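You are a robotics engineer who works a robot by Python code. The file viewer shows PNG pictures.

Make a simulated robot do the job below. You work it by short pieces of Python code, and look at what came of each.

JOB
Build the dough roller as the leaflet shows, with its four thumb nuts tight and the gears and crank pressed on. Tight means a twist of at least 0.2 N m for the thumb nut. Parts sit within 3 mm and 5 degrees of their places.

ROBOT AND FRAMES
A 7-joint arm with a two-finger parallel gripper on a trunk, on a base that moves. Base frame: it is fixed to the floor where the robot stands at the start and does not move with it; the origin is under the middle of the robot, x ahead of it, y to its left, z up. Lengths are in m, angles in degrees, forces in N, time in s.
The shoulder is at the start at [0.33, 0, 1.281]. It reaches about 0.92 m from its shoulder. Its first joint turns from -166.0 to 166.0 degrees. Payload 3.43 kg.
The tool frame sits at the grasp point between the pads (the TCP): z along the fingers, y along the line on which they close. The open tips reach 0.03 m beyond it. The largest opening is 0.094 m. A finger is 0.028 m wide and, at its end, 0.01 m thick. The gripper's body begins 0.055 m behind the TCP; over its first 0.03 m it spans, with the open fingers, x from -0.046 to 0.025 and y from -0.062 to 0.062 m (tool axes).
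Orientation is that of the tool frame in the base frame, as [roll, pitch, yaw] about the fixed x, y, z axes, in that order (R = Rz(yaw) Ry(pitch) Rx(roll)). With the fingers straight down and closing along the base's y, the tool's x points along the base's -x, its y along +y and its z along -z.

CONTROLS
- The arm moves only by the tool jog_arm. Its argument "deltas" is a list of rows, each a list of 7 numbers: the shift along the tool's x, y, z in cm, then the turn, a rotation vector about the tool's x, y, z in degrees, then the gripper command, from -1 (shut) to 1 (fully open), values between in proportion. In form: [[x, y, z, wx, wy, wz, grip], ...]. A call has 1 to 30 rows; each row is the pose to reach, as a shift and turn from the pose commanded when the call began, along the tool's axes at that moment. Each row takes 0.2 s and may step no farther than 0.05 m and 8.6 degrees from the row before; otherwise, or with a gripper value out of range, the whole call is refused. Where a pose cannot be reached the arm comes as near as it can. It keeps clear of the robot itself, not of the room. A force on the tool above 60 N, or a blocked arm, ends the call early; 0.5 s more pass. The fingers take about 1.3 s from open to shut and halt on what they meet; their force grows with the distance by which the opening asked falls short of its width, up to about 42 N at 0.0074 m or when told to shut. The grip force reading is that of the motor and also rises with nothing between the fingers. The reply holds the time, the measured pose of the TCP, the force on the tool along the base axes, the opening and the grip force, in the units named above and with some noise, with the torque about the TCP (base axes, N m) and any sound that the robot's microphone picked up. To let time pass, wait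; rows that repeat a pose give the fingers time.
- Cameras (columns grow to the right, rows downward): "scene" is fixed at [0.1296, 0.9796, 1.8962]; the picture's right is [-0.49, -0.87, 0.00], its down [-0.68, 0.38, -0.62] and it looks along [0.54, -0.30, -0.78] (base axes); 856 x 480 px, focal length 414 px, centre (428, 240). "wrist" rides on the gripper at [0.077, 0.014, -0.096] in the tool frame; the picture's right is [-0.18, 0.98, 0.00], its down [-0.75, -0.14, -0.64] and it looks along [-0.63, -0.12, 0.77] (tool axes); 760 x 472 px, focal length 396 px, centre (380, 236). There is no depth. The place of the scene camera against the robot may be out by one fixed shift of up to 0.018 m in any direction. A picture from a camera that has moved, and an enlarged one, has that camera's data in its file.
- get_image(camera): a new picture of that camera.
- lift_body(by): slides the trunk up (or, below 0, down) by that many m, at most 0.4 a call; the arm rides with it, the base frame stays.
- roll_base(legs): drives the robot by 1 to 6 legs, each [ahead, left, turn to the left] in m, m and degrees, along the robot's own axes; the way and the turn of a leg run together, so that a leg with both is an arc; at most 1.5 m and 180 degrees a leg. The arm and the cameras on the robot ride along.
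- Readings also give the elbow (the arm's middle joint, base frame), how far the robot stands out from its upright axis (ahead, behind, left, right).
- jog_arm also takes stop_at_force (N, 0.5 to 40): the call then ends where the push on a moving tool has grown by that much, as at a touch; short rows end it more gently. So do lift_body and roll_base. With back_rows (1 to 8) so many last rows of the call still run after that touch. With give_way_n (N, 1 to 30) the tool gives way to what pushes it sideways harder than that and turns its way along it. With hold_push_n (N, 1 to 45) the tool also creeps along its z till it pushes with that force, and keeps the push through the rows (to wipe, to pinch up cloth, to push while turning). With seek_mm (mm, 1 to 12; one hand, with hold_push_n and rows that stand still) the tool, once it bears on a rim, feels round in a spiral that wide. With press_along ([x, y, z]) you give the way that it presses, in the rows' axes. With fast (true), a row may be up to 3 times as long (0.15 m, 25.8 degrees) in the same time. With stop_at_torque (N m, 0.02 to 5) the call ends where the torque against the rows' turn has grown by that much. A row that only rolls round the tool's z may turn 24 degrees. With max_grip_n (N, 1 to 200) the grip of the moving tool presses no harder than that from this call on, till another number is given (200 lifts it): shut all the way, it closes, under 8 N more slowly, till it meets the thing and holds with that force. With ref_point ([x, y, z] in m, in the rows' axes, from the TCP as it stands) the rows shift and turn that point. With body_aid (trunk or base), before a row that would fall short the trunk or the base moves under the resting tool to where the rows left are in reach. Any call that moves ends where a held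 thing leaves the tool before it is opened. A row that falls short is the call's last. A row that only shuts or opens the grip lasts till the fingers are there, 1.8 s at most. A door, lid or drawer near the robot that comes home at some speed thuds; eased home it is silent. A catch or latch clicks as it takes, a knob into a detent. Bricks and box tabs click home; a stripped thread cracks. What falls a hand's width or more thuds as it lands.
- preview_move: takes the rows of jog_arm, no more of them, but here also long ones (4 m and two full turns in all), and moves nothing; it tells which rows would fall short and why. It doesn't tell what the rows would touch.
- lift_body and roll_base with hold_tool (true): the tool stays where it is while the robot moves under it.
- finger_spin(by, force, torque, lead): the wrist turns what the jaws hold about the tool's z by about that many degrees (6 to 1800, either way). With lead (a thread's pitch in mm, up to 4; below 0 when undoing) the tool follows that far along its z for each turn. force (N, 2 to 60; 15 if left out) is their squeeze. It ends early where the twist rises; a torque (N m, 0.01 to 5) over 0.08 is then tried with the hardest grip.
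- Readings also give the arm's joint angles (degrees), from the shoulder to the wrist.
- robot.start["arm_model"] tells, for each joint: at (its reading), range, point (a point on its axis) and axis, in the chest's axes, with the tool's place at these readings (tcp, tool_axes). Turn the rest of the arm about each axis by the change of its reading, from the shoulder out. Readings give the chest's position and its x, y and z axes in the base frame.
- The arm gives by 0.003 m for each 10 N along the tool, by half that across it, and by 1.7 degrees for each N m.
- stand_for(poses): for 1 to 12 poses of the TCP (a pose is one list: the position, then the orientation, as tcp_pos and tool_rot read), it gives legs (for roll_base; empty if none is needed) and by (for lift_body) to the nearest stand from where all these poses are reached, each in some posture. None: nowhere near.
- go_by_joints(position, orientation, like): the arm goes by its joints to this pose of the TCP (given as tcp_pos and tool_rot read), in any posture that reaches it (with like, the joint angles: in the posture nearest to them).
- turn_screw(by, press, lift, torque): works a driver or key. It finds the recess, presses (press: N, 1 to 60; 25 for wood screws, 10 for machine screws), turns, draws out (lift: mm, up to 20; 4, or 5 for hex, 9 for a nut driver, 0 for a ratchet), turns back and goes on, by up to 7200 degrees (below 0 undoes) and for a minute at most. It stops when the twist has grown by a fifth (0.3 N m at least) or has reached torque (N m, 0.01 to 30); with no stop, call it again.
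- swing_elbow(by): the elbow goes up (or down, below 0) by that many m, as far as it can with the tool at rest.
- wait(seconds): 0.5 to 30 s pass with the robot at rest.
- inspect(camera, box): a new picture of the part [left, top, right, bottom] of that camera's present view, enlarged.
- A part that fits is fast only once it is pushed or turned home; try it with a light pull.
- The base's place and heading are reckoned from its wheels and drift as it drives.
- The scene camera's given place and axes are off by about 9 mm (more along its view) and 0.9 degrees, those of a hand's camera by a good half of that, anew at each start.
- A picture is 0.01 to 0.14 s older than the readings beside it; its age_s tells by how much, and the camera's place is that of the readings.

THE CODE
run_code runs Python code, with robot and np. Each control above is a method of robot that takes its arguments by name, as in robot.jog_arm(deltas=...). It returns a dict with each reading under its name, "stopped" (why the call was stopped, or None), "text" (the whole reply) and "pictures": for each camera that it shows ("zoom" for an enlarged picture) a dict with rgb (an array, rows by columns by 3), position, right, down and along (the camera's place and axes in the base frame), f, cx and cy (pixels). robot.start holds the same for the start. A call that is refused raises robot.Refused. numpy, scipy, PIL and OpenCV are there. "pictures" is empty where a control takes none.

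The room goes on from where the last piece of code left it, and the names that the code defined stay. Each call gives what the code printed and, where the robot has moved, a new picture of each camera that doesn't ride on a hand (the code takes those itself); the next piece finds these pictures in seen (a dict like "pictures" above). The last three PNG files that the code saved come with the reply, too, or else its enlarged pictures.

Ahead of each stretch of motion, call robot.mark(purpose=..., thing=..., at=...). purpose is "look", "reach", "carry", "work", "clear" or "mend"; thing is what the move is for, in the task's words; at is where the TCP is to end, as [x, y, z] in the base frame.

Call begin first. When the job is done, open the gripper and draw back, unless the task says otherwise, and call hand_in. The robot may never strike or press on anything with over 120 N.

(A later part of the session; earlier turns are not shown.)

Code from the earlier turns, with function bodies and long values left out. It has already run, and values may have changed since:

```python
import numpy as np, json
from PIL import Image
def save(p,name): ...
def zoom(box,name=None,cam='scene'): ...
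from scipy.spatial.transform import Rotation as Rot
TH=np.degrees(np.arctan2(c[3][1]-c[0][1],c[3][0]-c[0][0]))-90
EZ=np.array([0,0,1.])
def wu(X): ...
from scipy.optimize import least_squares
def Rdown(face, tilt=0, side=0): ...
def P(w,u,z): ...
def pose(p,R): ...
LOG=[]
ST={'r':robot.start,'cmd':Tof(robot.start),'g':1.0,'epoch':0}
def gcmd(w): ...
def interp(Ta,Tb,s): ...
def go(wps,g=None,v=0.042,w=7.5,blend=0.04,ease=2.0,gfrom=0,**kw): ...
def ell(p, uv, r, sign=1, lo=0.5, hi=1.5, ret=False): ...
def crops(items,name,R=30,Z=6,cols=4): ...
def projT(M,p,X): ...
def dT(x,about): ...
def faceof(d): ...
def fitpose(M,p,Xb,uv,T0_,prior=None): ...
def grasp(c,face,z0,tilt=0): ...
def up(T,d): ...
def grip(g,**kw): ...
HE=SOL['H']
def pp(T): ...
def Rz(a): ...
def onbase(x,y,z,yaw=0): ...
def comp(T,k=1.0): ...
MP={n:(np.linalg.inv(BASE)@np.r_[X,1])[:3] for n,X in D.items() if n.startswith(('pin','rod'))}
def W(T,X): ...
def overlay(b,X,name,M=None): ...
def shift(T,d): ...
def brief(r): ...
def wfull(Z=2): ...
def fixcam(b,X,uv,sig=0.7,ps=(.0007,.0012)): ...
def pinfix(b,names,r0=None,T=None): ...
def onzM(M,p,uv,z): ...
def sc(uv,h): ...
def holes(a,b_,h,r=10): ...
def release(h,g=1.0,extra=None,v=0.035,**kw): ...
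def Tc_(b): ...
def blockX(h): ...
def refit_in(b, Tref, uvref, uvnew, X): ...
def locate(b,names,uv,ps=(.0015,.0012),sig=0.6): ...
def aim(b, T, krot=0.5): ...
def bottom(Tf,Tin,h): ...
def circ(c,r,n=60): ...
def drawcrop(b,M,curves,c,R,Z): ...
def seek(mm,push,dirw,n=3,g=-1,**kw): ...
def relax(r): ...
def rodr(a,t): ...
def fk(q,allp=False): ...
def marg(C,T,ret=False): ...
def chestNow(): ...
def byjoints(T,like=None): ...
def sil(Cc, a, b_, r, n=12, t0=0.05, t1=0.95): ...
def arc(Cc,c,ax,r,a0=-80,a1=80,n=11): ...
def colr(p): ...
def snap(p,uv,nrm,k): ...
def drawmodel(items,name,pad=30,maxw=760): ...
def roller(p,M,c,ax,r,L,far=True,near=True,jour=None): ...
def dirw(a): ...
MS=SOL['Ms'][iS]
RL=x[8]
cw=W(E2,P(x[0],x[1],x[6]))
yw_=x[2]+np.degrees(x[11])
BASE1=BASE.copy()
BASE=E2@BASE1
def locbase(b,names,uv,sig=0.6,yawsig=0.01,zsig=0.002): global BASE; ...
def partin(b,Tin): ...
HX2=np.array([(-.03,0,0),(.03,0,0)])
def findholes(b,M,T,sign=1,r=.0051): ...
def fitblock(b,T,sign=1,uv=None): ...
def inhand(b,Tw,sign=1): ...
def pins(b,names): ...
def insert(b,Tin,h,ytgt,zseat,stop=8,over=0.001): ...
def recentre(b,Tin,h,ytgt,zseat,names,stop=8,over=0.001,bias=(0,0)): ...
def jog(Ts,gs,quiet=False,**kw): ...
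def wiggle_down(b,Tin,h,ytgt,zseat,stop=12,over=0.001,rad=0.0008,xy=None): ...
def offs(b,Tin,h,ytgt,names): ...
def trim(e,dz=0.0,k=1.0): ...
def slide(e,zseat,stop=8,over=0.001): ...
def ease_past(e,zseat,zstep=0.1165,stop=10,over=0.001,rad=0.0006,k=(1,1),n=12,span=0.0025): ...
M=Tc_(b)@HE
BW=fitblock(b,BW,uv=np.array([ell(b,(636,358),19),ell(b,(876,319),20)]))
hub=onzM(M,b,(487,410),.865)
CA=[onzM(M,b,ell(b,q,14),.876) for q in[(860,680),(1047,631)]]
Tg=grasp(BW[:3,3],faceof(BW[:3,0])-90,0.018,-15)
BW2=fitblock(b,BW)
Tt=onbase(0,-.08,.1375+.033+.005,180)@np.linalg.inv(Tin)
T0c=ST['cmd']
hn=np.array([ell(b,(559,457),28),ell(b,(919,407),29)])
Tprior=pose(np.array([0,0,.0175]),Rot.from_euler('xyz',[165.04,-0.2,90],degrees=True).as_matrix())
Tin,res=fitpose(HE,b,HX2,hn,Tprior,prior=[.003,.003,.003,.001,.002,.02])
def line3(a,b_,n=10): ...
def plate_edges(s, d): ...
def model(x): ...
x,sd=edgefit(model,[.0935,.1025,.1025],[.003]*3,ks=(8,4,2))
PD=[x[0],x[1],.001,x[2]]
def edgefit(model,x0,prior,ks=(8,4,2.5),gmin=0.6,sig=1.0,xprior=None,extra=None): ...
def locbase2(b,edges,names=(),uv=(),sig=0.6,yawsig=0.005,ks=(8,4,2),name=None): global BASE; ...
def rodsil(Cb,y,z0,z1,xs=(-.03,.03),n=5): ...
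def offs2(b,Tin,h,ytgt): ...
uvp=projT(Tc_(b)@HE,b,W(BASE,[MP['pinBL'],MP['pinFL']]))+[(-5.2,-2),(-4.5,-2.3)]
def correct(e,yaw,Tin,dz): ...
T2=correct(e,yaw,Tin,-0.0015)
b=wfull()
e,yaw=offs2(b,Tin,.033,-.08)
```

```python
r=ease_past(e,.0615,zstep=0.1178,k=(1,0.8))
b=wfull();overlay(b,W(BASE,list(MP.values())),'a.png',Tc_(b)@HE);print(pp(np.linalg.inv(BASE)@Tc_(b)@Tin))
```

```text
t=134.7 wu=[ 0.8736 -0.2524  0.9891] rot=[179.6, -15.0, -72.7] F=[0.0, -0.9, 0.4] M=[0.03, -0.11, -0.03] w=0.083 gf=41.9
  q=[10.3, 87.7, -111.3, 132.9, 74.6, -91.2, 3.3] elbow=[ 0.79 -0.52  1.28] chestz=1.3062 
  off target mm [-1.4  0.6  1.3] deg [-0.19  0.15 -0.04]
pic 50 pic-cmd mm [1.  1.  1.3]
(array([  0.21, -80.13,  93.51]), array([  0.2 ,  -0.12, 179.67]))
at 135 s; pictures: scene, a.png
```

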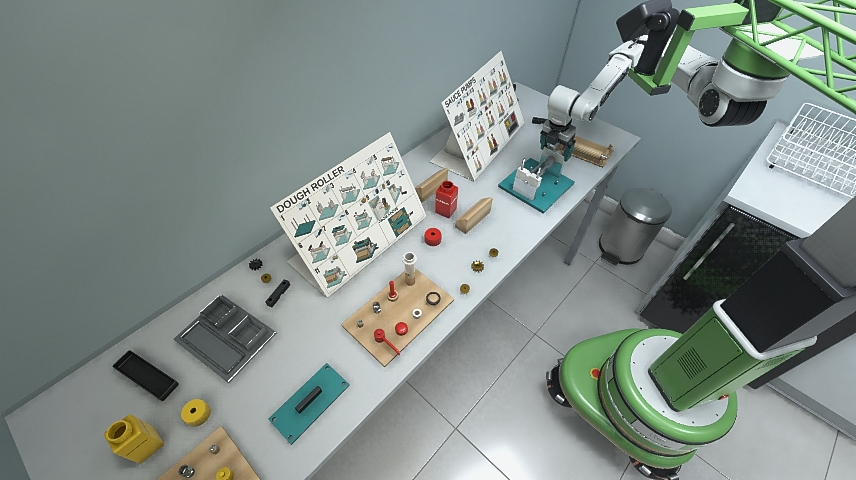

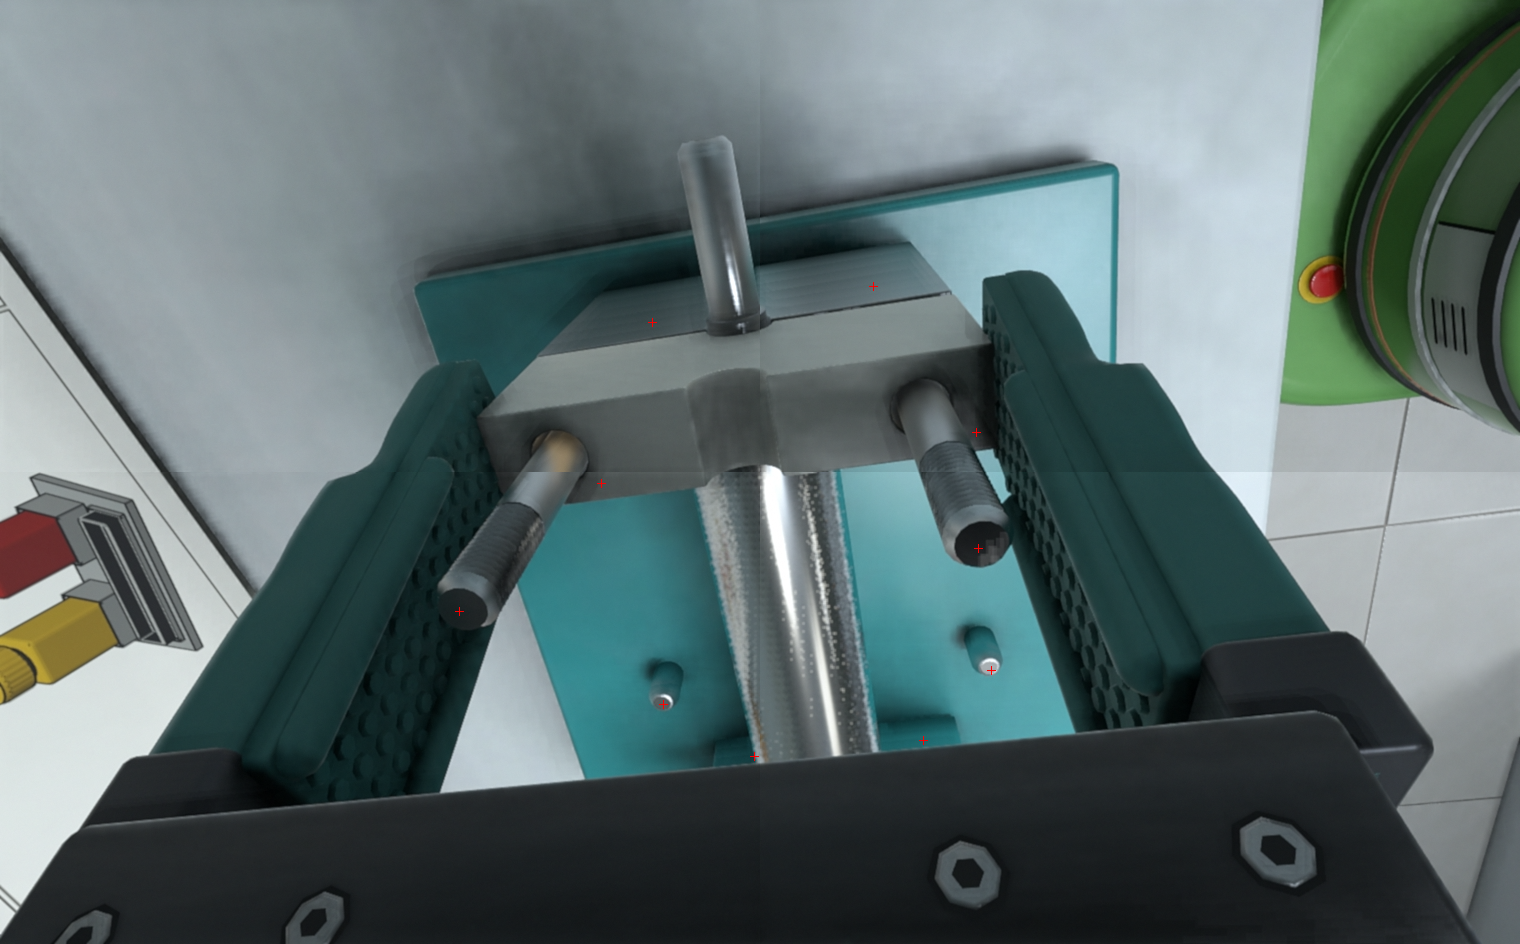

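```python
robot.mark(purpose='clear',thing='second white bearing block',at=up(ST['cmd'],0.075)[:3,3].tolist())
release(0.075)
Tg=grasp(cw+dirw(yw_)*0.001,180+yw_,0.020,-6)
robot.mark(purpose='reach',thing='wooden roller',at=Tg[:3,3].tolist())
Tp=pose(Tg[:3,3]+[0,0,0.09]+dirw(yw_)*0.025,Rdown(180+yw_,-8))
go([pose(P(.875,-.40,1.055),Rdown(160,-10)),Tp],g=gcmd(0.056),blend=0.05)
b=wfull()
def model(x): return roller(b,Tc_(b)@HE,cw+x[:3],dirw(yw_+x[3]),.0158,RL)
x,sd=edgefit(model,np.zeros(4),[.004,.004,.001,1],ks=(10,5,2.5));print(x,sd)
drawmodel(model(x),'a.png')
```

```text
t=136.9 wu=[ 0.8746 -0.2521  1.0644] rot=[179.6, -15.0, -72.7] F=[-0.3, 0.7, 1.8] M=[-0.03, -0.01, 0.02] w=0.0939 gf=0.0
  q=[11.5, 93.3, -101.6, 136.0, 85.0, -94.6, 3.0] elbow=[ 0.79 -0.53  1.33] chestz=1.3118 
  off target mm [-0.3  0.9  1.6] deg [-0.19  0.15 -0.04]
t=140.4 wu=[ 0.8682 -0.4353  0.9986] rot=[179.9, -7.8, 26.6] F=[0.5, 0.1, -0.2] M=[0.01, -0.01, -0.01] w=0.056 gf=0.1
  q=[45.4, 96.2, -119.1, 136.0, 65.4, -60.9, -124.8] elbow=[ 0.61 -0.65  1.34] chestz=1.3194 
  off target mm [-0.1  0.5 -0.8] deg [-0.19  0.01  0.27]
pic 51 pic-cmd mm [ 1.5  1.3 -0.3]
edgefit n 45 median |res| 0.32 >2px 2
[ 0.0008 -0.0006  0.0013  0.8648] [0.0001 0.0001 0.0002 0.0966]
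at 140 s; pictures: scene, a.png
```

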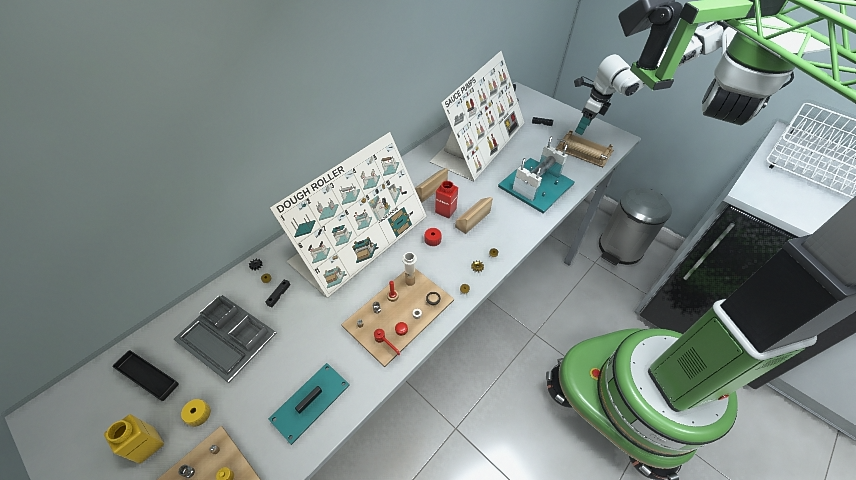

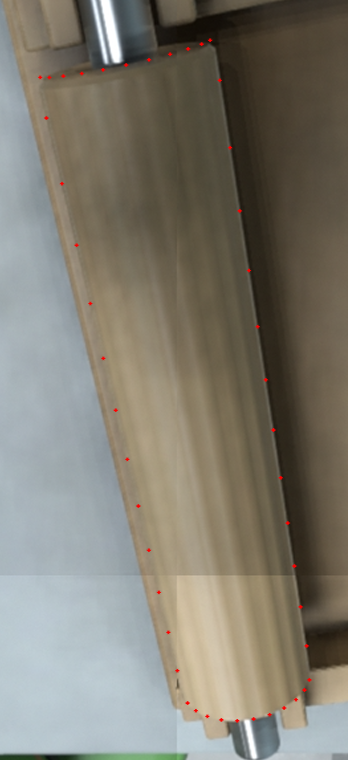

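```python
cw2=cw+x[:3]*[1,1,.7];yw2=yw_+0.3
Tg=grasp(cw2+dirw(yw2)*0.001,180+yw2,0.021,-6)
go([up(Tg,0.04),Tg],v=0.025,blend=0.02)
def rollerfit(b,T0_,both=True):
    def model(x):
        T=T0_@dT(x,np.zeros(3));c=T[:3,3];a=T[:3,0];Cc=HE[:3,3]
        s1=sil(Cc,c+a*.018,c+a*.058,.0158,10);s2=sil(Cc,c-a*.066,c-a*.022,.0158,8)
        ar=[arc(Cc,c-a*RL/2,a,.0158,s0,s1_,5) for s0,s1_ in((-80,-45),(45,80))]
        if not both: s2=[X for X in s2 if projT(HE,b,X)[:,0].mean()<770];ar=[X for X in ar if projT(HE,b,X)[:,0].mean()<780]
        return [(b,HE,X) for X in s1+s2+ar]
    x,sd=edgefit(model,np.zeros(6),[.001,.002,.0015,.0001,.003 if both else .01,.01],ks=(10,5,2.5));print((x*1000).round(1),(sd*1000).round(1));return T0_@dT(x,np.zeros(3)),model(x)
b=wfull();TinR,mod=rollerfit(b,np.linalg.inv(Tc_(b))@pose(cw2,Rz(TH+yw2)));print(pp(TinR));drawmodel(mod,'b.png')
assert abs(TinR[1,3])<0.003 and abs(TinR[0,3])<0.004
grip(-1)
Tt=onbase(0,0,.095,-90)@np.linalg.inv(pose(TinR[:3,3]*[1,0,1],TinR[:3,:3]));print(wu(Tt[:3,3]))
robot.mark(purpose='carry',thing='wooden roller',at=Tt[:3,3].tolist())
T0c=ST['cmd']
go([up(T0c,0.10),pose(P(.872,-.39,1.078),Rdown(140,-6)),up(Tt,0.085),up(Tt,0.023)],v=0.035,blend=[0.05,0.06,0.025])
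b=wfull();overlay(b,W(BASE,list(MP.values())),'a.png',Tc_(b)@HE)
```

```text
t=142.0 wu=[ 0.8444 -0.4413  0.9118] rot=[179.9, -5.7, 26.4] F=[0.0, 0.1, -0.3] M=[0.02, 0.0, -0.01] w=0.056 gf=0.0
  q=[45.6, 86.9, -129.9, 130.7, 53.7, -59.8, -124.5] elbow=[ 0.6  -0.65  1.27] chestz=1.3194 
  off target mm [ 0.3 -0.8  0.5] deg [-0.23  0.1  -0.23]
pic 52 pic-cmd mm [ 1.1 -0.   0.4]
edgefit n 46 median |res| 0.23 >2px 0
[ 0.9  1.   0.5  0.   0.4 -5.8] [0.5 0.  0.2 0.1 2.6 0.8]
(array([-0.08, -1.01, 20.52]), array([-179.94,   -5.98,    0.2 ]))
t=143.6 wu=[ 0.8447 -0.4414  0.9118] rot=[179.9, -5.7, 26.4] F=[-0.6, 0.2, -0.2] M=[0.05, 0.02, 0.0] w=0.0313 gf=42.5
  q=[45.6, 86.9, -129.9, 130.6, 53.8, -59.8, -124.5] elbow=[ 0.6  -0.65  1.27] chestz=1.3194 ['mean force: [-0.34, 0.33, -0.12]']
  off target mm [ 0.6 -0.9  0.5] deg [-0.23  0.1  -0.23]
[ 0.8742 -0.1754  0.993 ]
t=148.0 wu=[ 0.8762 -0.1741  1.0173] rot=[179.9, -6.1, -72.8] F=[-0.5, -0.7, -2.8] M=[0.01, -0.01, 0.01] w=0.0313 gf=42.1
  q=[3.3, 90.1, -107.7, 131.7, 79.1, -82.8, 8.0] elbow=[ 0.82 -0.48  1.3 ] chestz=1.3154 
  off target mm [1.  1.6 1.6] deg [-0.25  0.01 -0.12]
pic 53 pic-cmd mm [0.7 0.5 1.9]
at 148 s; pictures: scene, b.png, a.png
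```

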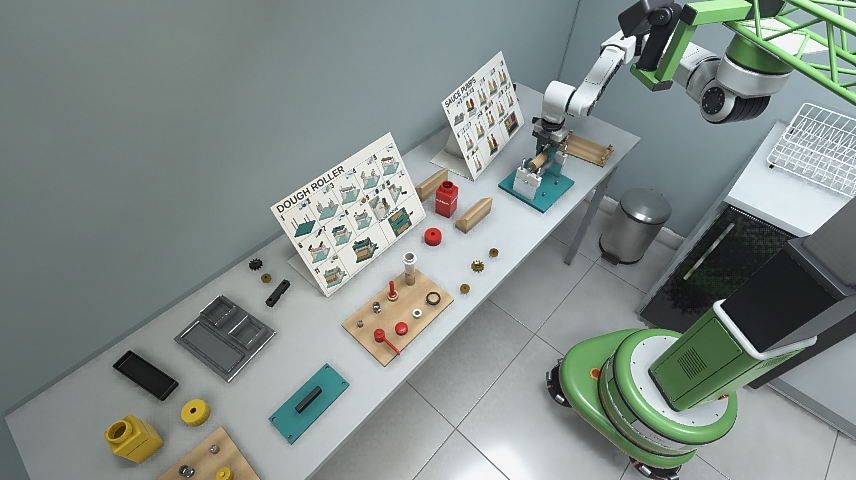

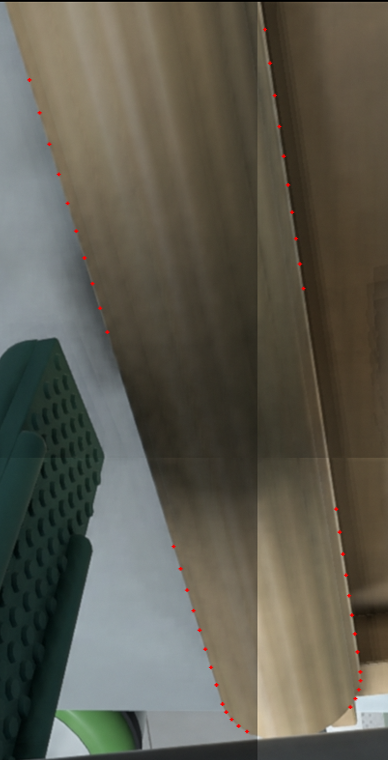

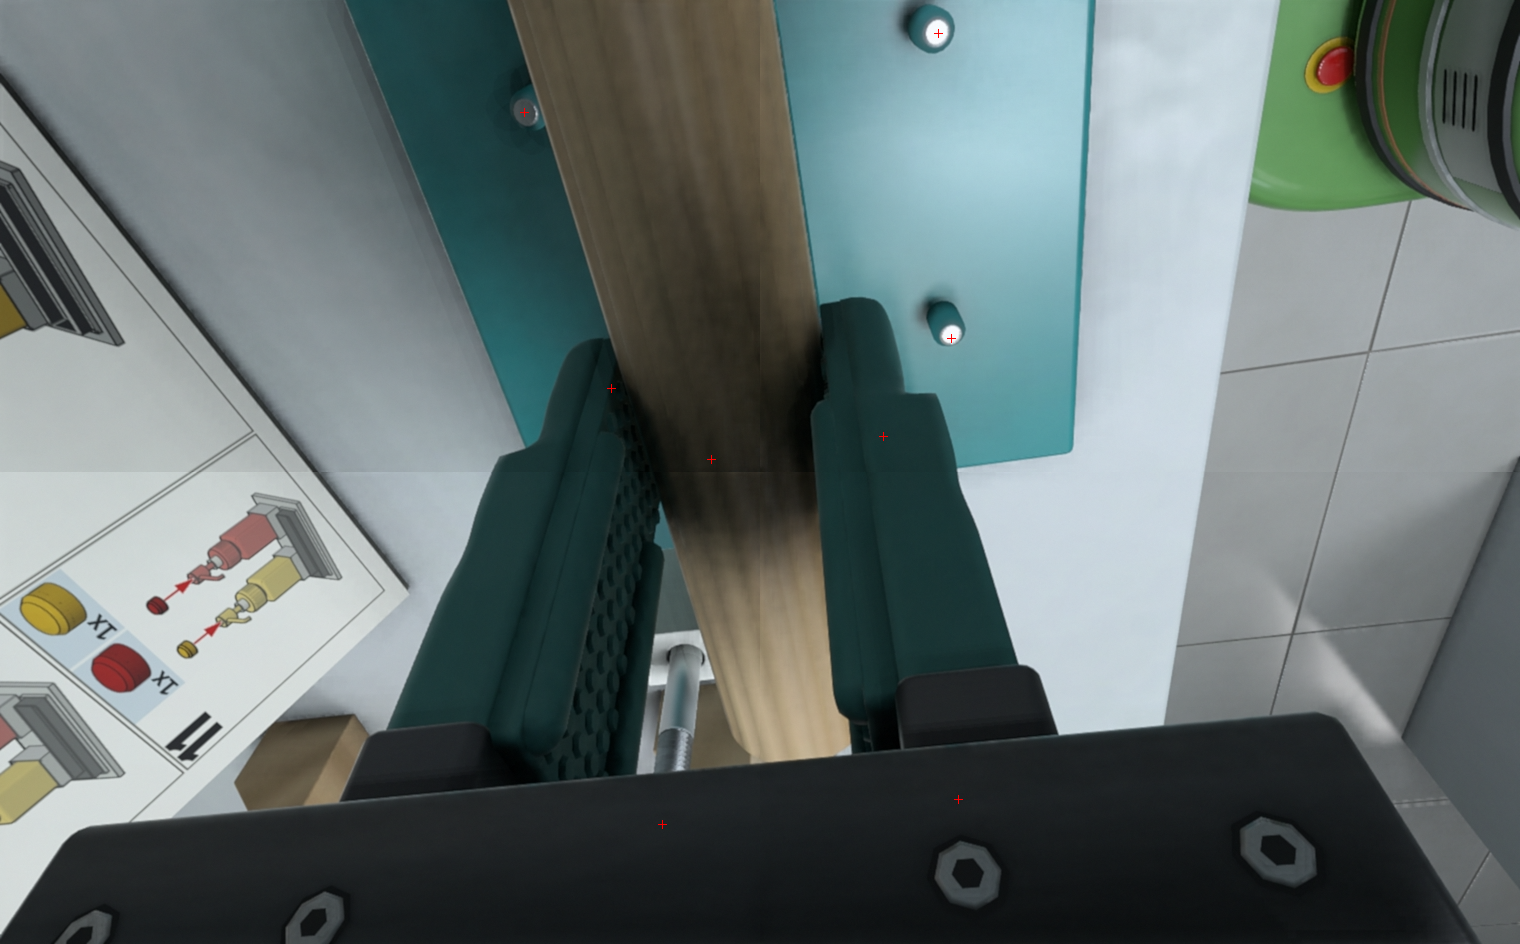

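```python
uv=pins(b,['pinFR','pinFL']);uv=[np.array([526,111.])]+uv
locbase(b,['pinBR','pinFR','pinFL'],uv,sig=[1.2,.6,.6],yawsig=.003)
TinR,mod=rollerfit(b,pose(TinR[:3,3]*[1,0,1],TinR[:3,:3]),both=False);print(pp(TinR))
T=partin(b,TinR);print(pp(T));e=T[:3,3];Bx,By=BASE[:3,0],BASE[:3,1]
T2=shift(ST['cmd'],-e[0]*Bx-e[1]*By)
r=go([up(T2,-0.003),up(T2,-(e[2]-0.0930))],v=0.004,ease=1,blend=0.002,stop_at_force=8)
b=wfull();uv=pins(b,['pinBR','pinFR','pinFL']);locbase(b,['pinBR','pinFR','pinFL'],uv,sig=1);print(pp(partin(b,TinR)))
zoom([505,125,585,205],'b.png')
```

```text
res [ 0.6 -0.1  0.  -0.5 -0.3  0.7 -0.  -0.  -1.   0.5  0.1  0.1] base moved mm [-0.16 -0.06 -1.95] yaw 0.08 -> [ 0.874  -0.1775  0.8756] -0.34
edgefit n 33 median |res| 0.23 >2px 1
[ 1.7 -0.7  2.1 -0.  -2.9  1.4] [1.3 0.1 0.4 0.1 9.  2.8]
(array([ 1.81,  0.67, 18.64]), array([-179.93,   -5.81,    0.12]))
(array([ -0.51,  -1.67, 122.03]), array([ -0.  ,  -0.32, -90.08]))
t=149.8 wu=[ 0.8766 -0.1737  1.0058] rot=[179.9, -5.9, -72.6] F=[0.5, -0.5, -2.1] M=[-0.02, 0.01, 0.02] w=0.0313 gf=41.8
  q=[3.0, 88.7, -109.1, 131.0, 77.2, -82.4, 7.9] elbow=[ 0.82 -0.48  1.3 ] chestz=1.3153 ["stopped in row 6: the force on the tool changed by as much as was asked; the commanded pose now lies on the row's line, as far along as the tool got"]
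  off target mm [ 0.8  0.3 19.1] deg [-0.05  0.07  0.08]
pic 54 pic-cmd mm [0.6 0.8 0.5]
res [ 0.6 -0.1 -0.5 -0.4 -0.1  0.5  0.  -0.   1.3  0.1  0.1  0.1] base moved mm [ 0.06 -0.48  2.57] yaw 0.05 -> [ 0.8741 -0.178   0.8782] -0.28
(array([ -0.08,   0.55, 109.54]), array([ -0.1 ,  -0.1 , -89.99]))
at 150 s; pictures: scene, b.png
```

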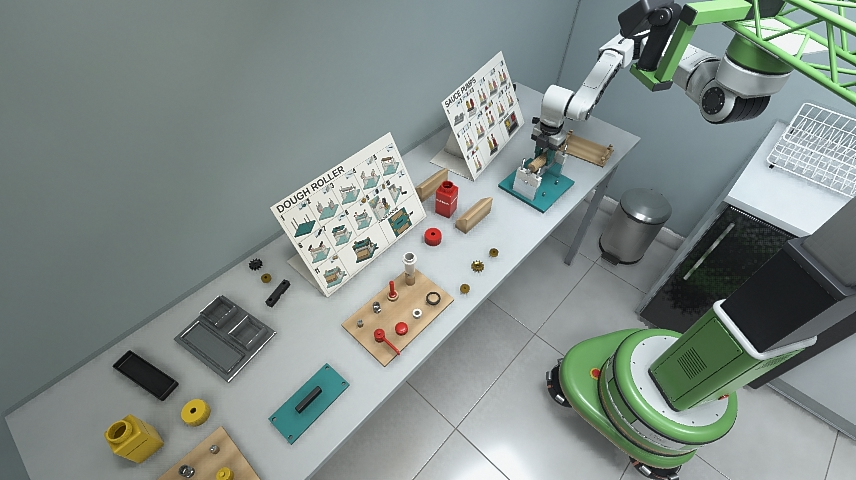

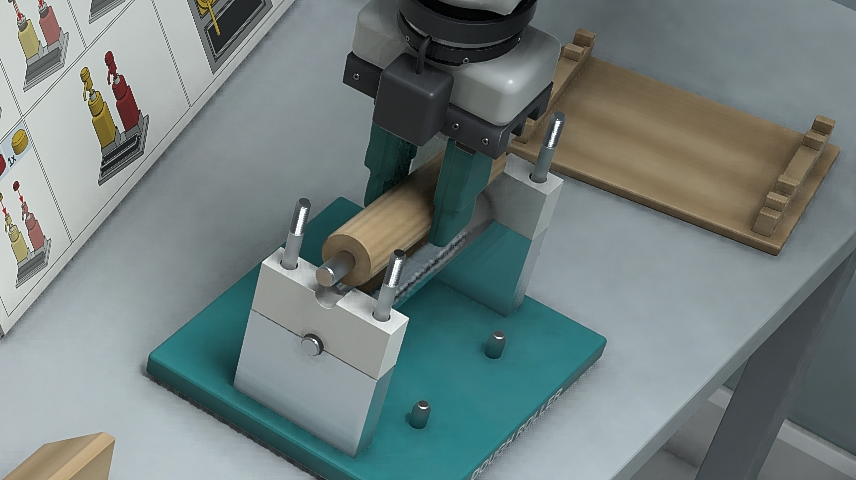

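```python
TinR=pose(np.array([-.0001,0.0003,.0203]),TinR[:3,:3]);T=partin(b,TinR);print(pp(T));e=T[:3,3]
robot.mark(purpose='mend',thing='wooden roller',at=up(ST['cmd'],-0.016)[:3,3].tolist())
T2=shift(ST['cmd'],-e[0]*Bx-e[1]*By)
Ts=[up(ST['cmd'],0.002),up(T2,0.002)]+[up(T2,-d) for d in(0,.003,.007,.011,.014,.0165,.018)]
r=jog(Ts,[-1]*len(Ts),stop_at_force=7)
b=wfull();uv=pins(b,['pinBR','pinFR','pinFL']);locbase(b,['pinBR','pinFR','pinFL'],uv,sig=1);print(pp(partin(b,TinR)))
zoom([505,125,585,205],'b.png')
```

```text
(array([  0.27,   2.28, 107.69]), array([ -0.1 ,  -0.1 , -89.99]))
t=151.7 wu=[ 0.8754 -0.176   1.0012] rot=[179.6, -5.5, -72.5] F=[0.3, -0.4, -2.4] M=[0.01, 0.01, 0.01] w=0.0313 gf=42.5
  q=[3.6, 88.1, -109.4, 130.9, 76.7, -82.2, 7.2] elbow=[ 0.82 -0.49  1.29] chestz=1.3154 ["stopped in row 7: the force on the tool changed by as much as was asked; the commanded pose now lies on the row's line, as far along as the tool got"]
  off target mm [-0.1  0.2 13.4] deg [0.24 0.47 0.15]
pic 55 pic-cmd mm [0.2 0.7 1.1]
res [ 0.4 -0.3 -0.7 -0.4  0.3  0.8 -0.   0.  -0.1  0.1  0.1  0.1] base moved mm [-0.21  0.15 -0.11] yaw 0.04 -> [ 0.8738 -0.1778  0.878 ] -0.24
(array([  0.15,  -0.02, 103.24]), array([ -0.29,   0.25, -89.98]))
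at 152 s; pictures: scene, b.png
```

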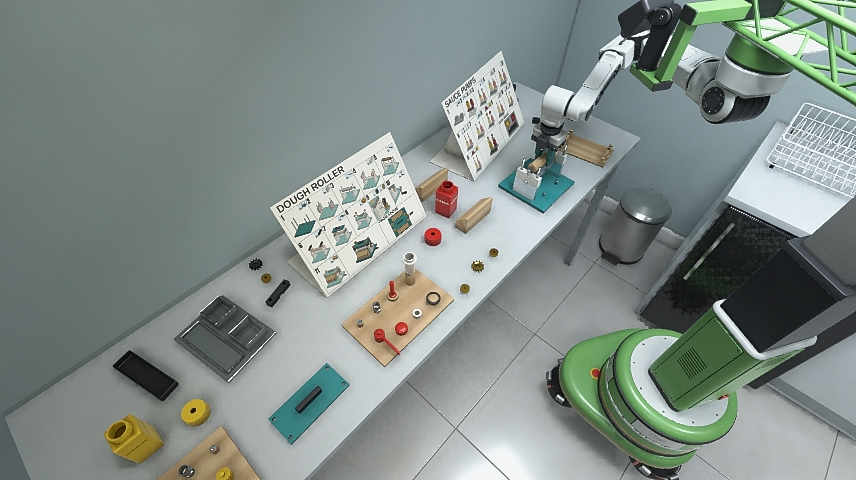

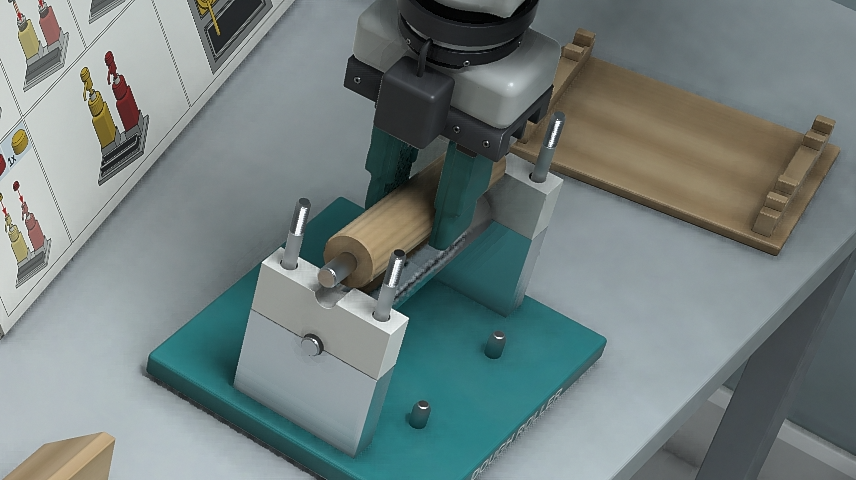

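```python
def szoom(c,half=40):
    p=dict(zoom([c[0]-half*856/480,c[1]-half,c[0]+half*856/480,c[1]+half]));return p
ps=szoom((545,168))
MSb=np.linalg.inv(BASE1)@MS   # scene camera in the plate's frame
uvp=projT(MSb,ps,np.array([MP[n] for n in('rodFL_t','rodBL_t','rodFR_t','pinFL','pinFR')]))
crops([(ps,q) for q in uvp],'b.png',R=14,Z=9,cols=5)
Mw=np.linalg.inv(BASE)@b['Tf']@HE
def model(x):
    T=pose(x[:3],Rot.from_euler('xyz',[0,x[3],-90+x[4]],degrees=True).as_matrix());c=T[:3,3];a=T[:3,0];Cc=Mw[:3,3];Cs=MSb[:3,3]
    s1=sil(Cc,c+a*.018,c+a*.058,.0158,10);s2=[X for X in sil(Cc,c-a*.06,c-a*.022,.0158,8) if projT(Mw,b,X)[:,0].mean()<770]
    out=[(b,Mw,X) for X in s1+s2]
    out+=[(ps,MSb,X) for X in sil(Cs,c-a*.068,c-a*.025,.0158,8)]+[(ps,MSb,arc(Cs,c-a*RL/2,a,.0158,-100,100,15))]
    return out
x,sd=edgefit(model,[0,.001,.106,3,0],[.002,.004,.004,4,1],ks=(8,5,3,2));print(x,sd)
drawmodel(model(x),'a.png',maxw=800)
```

```text
edgefit n 59 median |res| 0.27 >2px 1
[ 0.0002  0.0021  0.1043  2.6561 -0.5653] [0.0001 0.001  0.0003 0.4161 0.1431]
at 152 s; pictures: b.png, a.png
```

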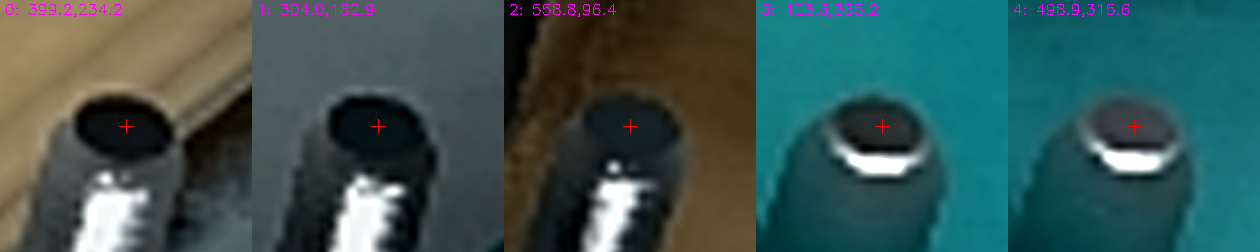

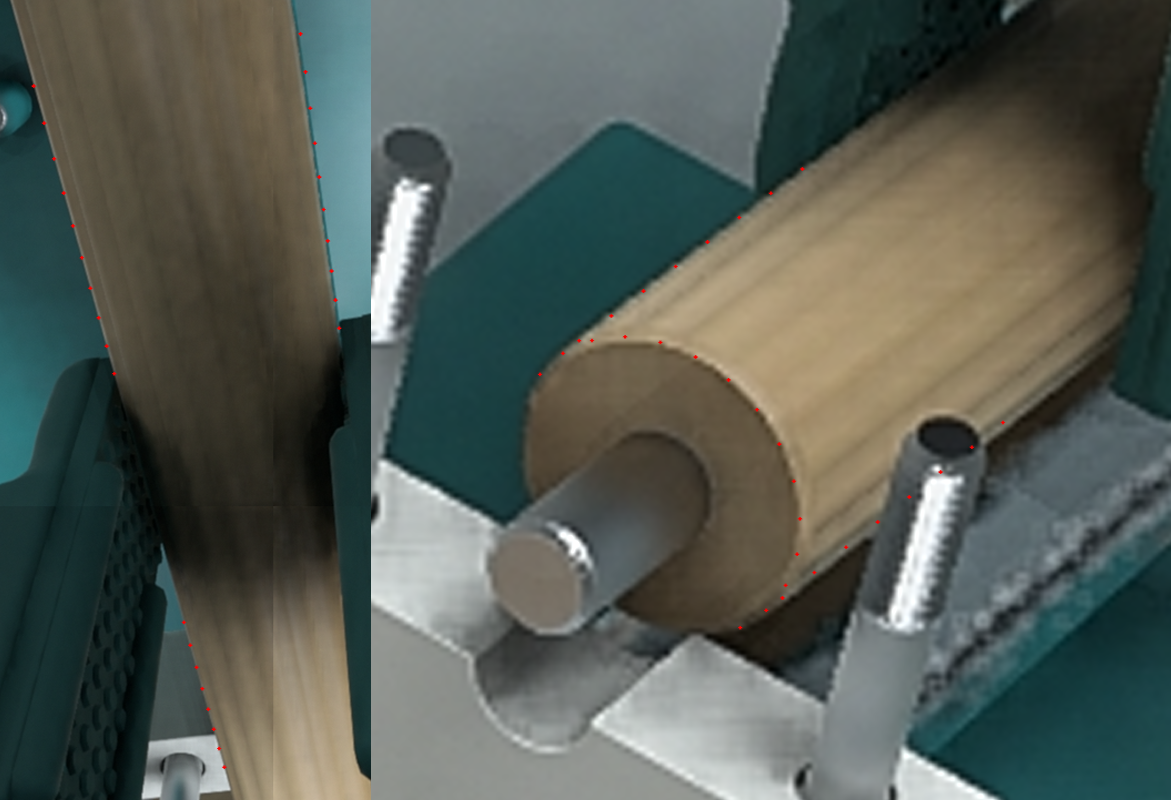

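```python
RXw=x.copy()
def model2(x):
    y,z,xo=x[:3];out=[line3([xo+s*.01,y+.009,z],[xo+s*.04,y+.009,z],8) for s in(1,-1)]+[line3([xo-.01,y-.009,z],[xo-.018,y-.009,z],4),line3([xo+.016,y-.009,z],[xo+.024,y-.009,z],4),line3([xo+.0417,y-.007,z],[xo+.0417,y+.007,z],5),line3([xo-.0417,y-.007,z],[xo-.0417,y+.007,z],5)]
    return [(ps,MSb,X) for X in out]
x2,sd=edgefit(model2,[.08,.095,0],[.0006,.002,.0006],ks=(5,3,2),gmin=.3);print(x2,sd)
def model(x):
    T=pose(x[:3],Rot.from_euler('xyz',[0,x[3],-90+x[4]],degrees=True).as_matrix());c=T[:3,3];a=T[:3,0];Cc=Mw[:3,3];Cs=MSb[:3,3]
    s1=sil(Cc,c+a*.018,c+a*.058,.0158,10);s2=[X for X in sil(Cc,c-a*.06,c-a*.022,.0158,8) if projT(Mw,b,X)[:,0].mean()<770]
    out=[(b,Mw,X) for X in s1+s2]
    out+=[(ps,MSb,X) for X in sil(Cs,c-a*.068,c-a*.025,.0158,8)]+[(ps,MSb,arc(Cs,c-a*RL/2,a,.0158,-120,150,25))]
    return out
x,sd=edgefit(model,RXw,[.002,.004,.004,4,1],ks=(3,2),extra=lambda x:[(x[2]+RL/2*np.sin(np.radians(x[3]))-(x2[1]+.0144))/.0003]);print(x,sd)
cur=[(m[2],(255,0,0)) for m in model(x)+model2(x2) if m[0] is ps]
Image.fromarray(np.hstack([drawcrop(ps,MSb,cur,(345,265),55,8),drawcrop(ps,MSb,[],(345,265),55,8)])).save('a.png')
```

```text
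edgefit n 34 median |res| 0.24 >2px 0
[ 0.0801  0.0933 -0.0001] [0.0006 0.0006 0.0003]
edgefit n 70 median |res| 0.26 >2px 0
[ 0.0002  0.0021  0.1044  2.6994 -0.5509] [0.0001 0.0004 0.0002 0.2069 0.0774]
at 152 s; pictures: a.png
```

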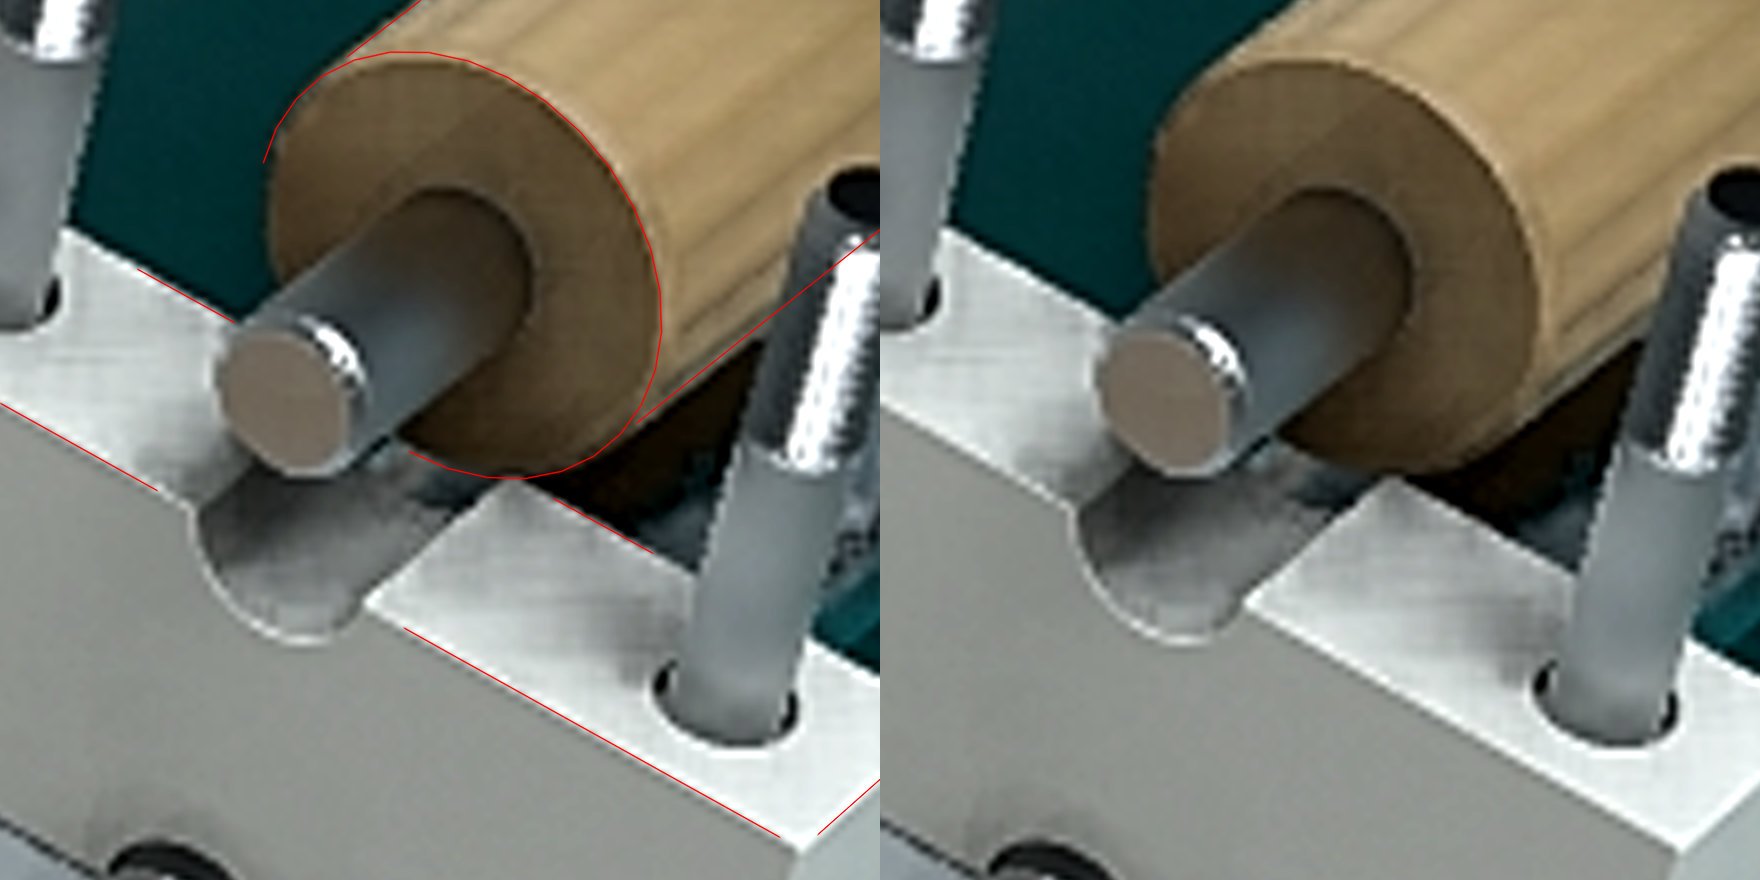

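```python
Tr=BASE@pose(x[:3],Rot.from_euler('xyz',[0,x[3],-90+x[4]*0.3],degrees=True).as_matrix())
TinR=np.linalg.inv(b['Tf'])@Tr;print(pp(TinR))
Tt=aim(b,onbase(0,0,.093,-90)@np.linalg.inv(TinR),krot=1)
Ts=[interp(ST['cmd'],up(Tt,.018),.5),up(Tt,.018)]+[up(Tt,d) for d in(.0165,.014,.011,.007,.004,.0015,-.001)]
r=jog(Ts,[-1]*len(Ts),stop_at_force=6)
b=wfull();uv=pins(b,['pinBR','pinFR','pinFL']);locbase(b,['pinBR','pinFR','pinFL'],uv,sig=1);print(pp(partin(b,TinR)))
zoom([505,125,585,205],'b.png')
```

```text
(array([-2.08,  0.28, 18.99]), array([-179.66,   -8.26,    0.29]))
t=154.2 wu=[ 0.8752 -0.1772  0.9928] rot=[-180.0, -8.9, -72.5] F=[-0.3, -0.6, -2.5] M=[-0.04, -0.06, 0.01] w=0.0313 gf=42.3
  q=[1.6, 87.9, -110.8, 129.8, 76.1, -84.3, 8.6] elbow=[ 0.82 -0.48  1.29] chestz=1.3154 ["stopped in row 9: the force on the tool changed by as much as was asked; the commanded pose now lies on the row's line, as far along as the tool got"]
  off target mm [-0.1  0.2  3.9] deg [-0.31 -0.13  0.04]
pic 56 pic-cmd mm [-0.   1.1  0.2]
res [ 0.3 -0.  -0.3 -0.5 -0.   0.6 -0.   0.1 -0.3 -0.1  0.1  0.1] base moved mm [ 0.13  1.06 -0.65] yaw -0.05 -> [ 0.874  -0.1768  0.8774] -0.29
(array([-0.03, -1.28, 96.53]), array([  0.32,  -0.67, -90.19]))
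at 154 s; pictures: scene, b.png
```

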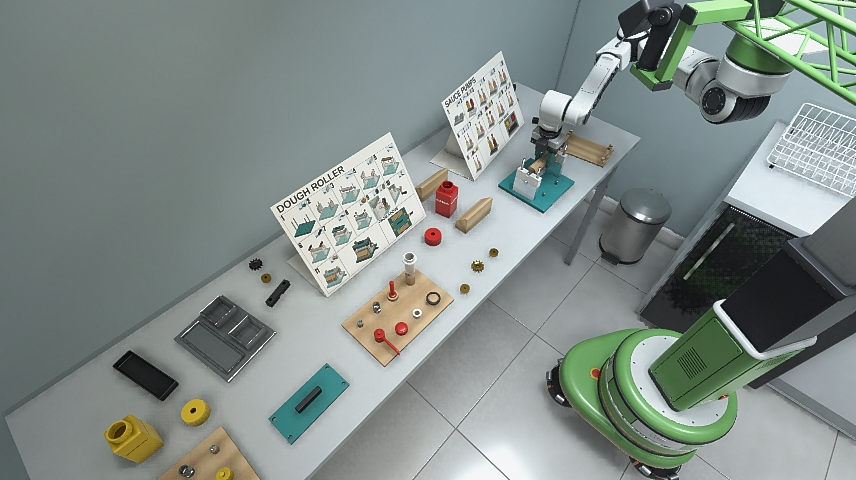

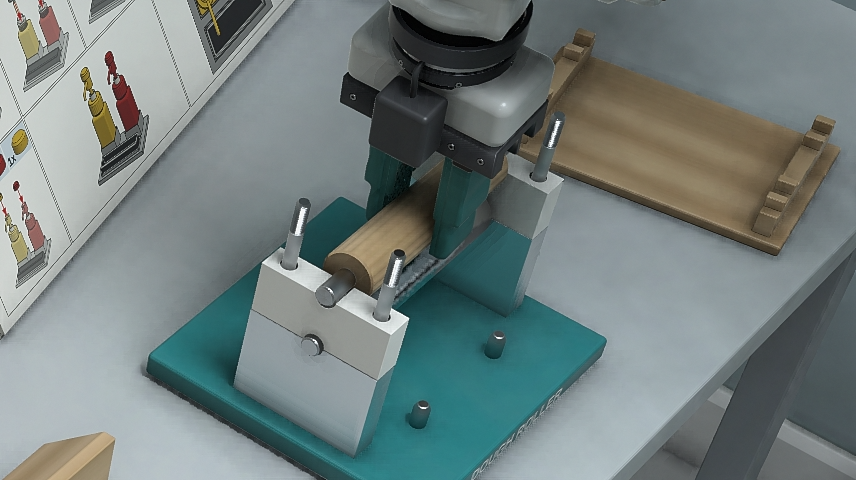

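```python
ps=szoom((545,168));Mw=np.linalg.inv(BASE)@b['Tf']@HE
def model(x):
    T=pose(x[:3],Rot.from_euler('xyz',[0,x[3],-90+x[4]],degrees=True).as_matrix());c=T[:3,3];a=T[:3,0];Cc=Mw[:3,3];Cs=MSb[:3,3]
    s1=sil(Cc,c+a*.018,c+a*.058,.0158,10);s2=[X for X in sil(Cc,c-a*.06,c-a*.022,.0158,8) if projT(Mw,b,X)[:,0].mean()<770]
    out=[(b,Mw,X) for X in s1+s2]
    out+=[(ps,MSb,X) for X in sil(Cs,c-a*.068,c-a*.025,.0158,8)]+[(ps,MSb,arc(Cs,c-a*RL/2,a,.0158,-100,80,20))]
    return out
x,sd=edgefit(model,[0,-.001,.096,-.5,0],[.002,.004,.004,4,1],ks=(6,4,2));print(x,sd)
cur=[(m[2],(255,0,0)) for m in model(x) if m[0] is ps]
Image.fromarray(np.hstack([drawcrop(ps,MSb,cur,(345,270),55,8),drawcrop(ps,MSb,[],(500,140),55,8)])).save('a.png')
save(b,'b.png')
```

```text
edgefit n 64 median |res| 0.23 >2px 1
[ 0.0003 -0.0006  0.0956 -0.7536 -0.282 ] [0.0001 0.0009 0.0003 0.4349 0.1518]
at 154 s; pictures: a.png, b.png
```

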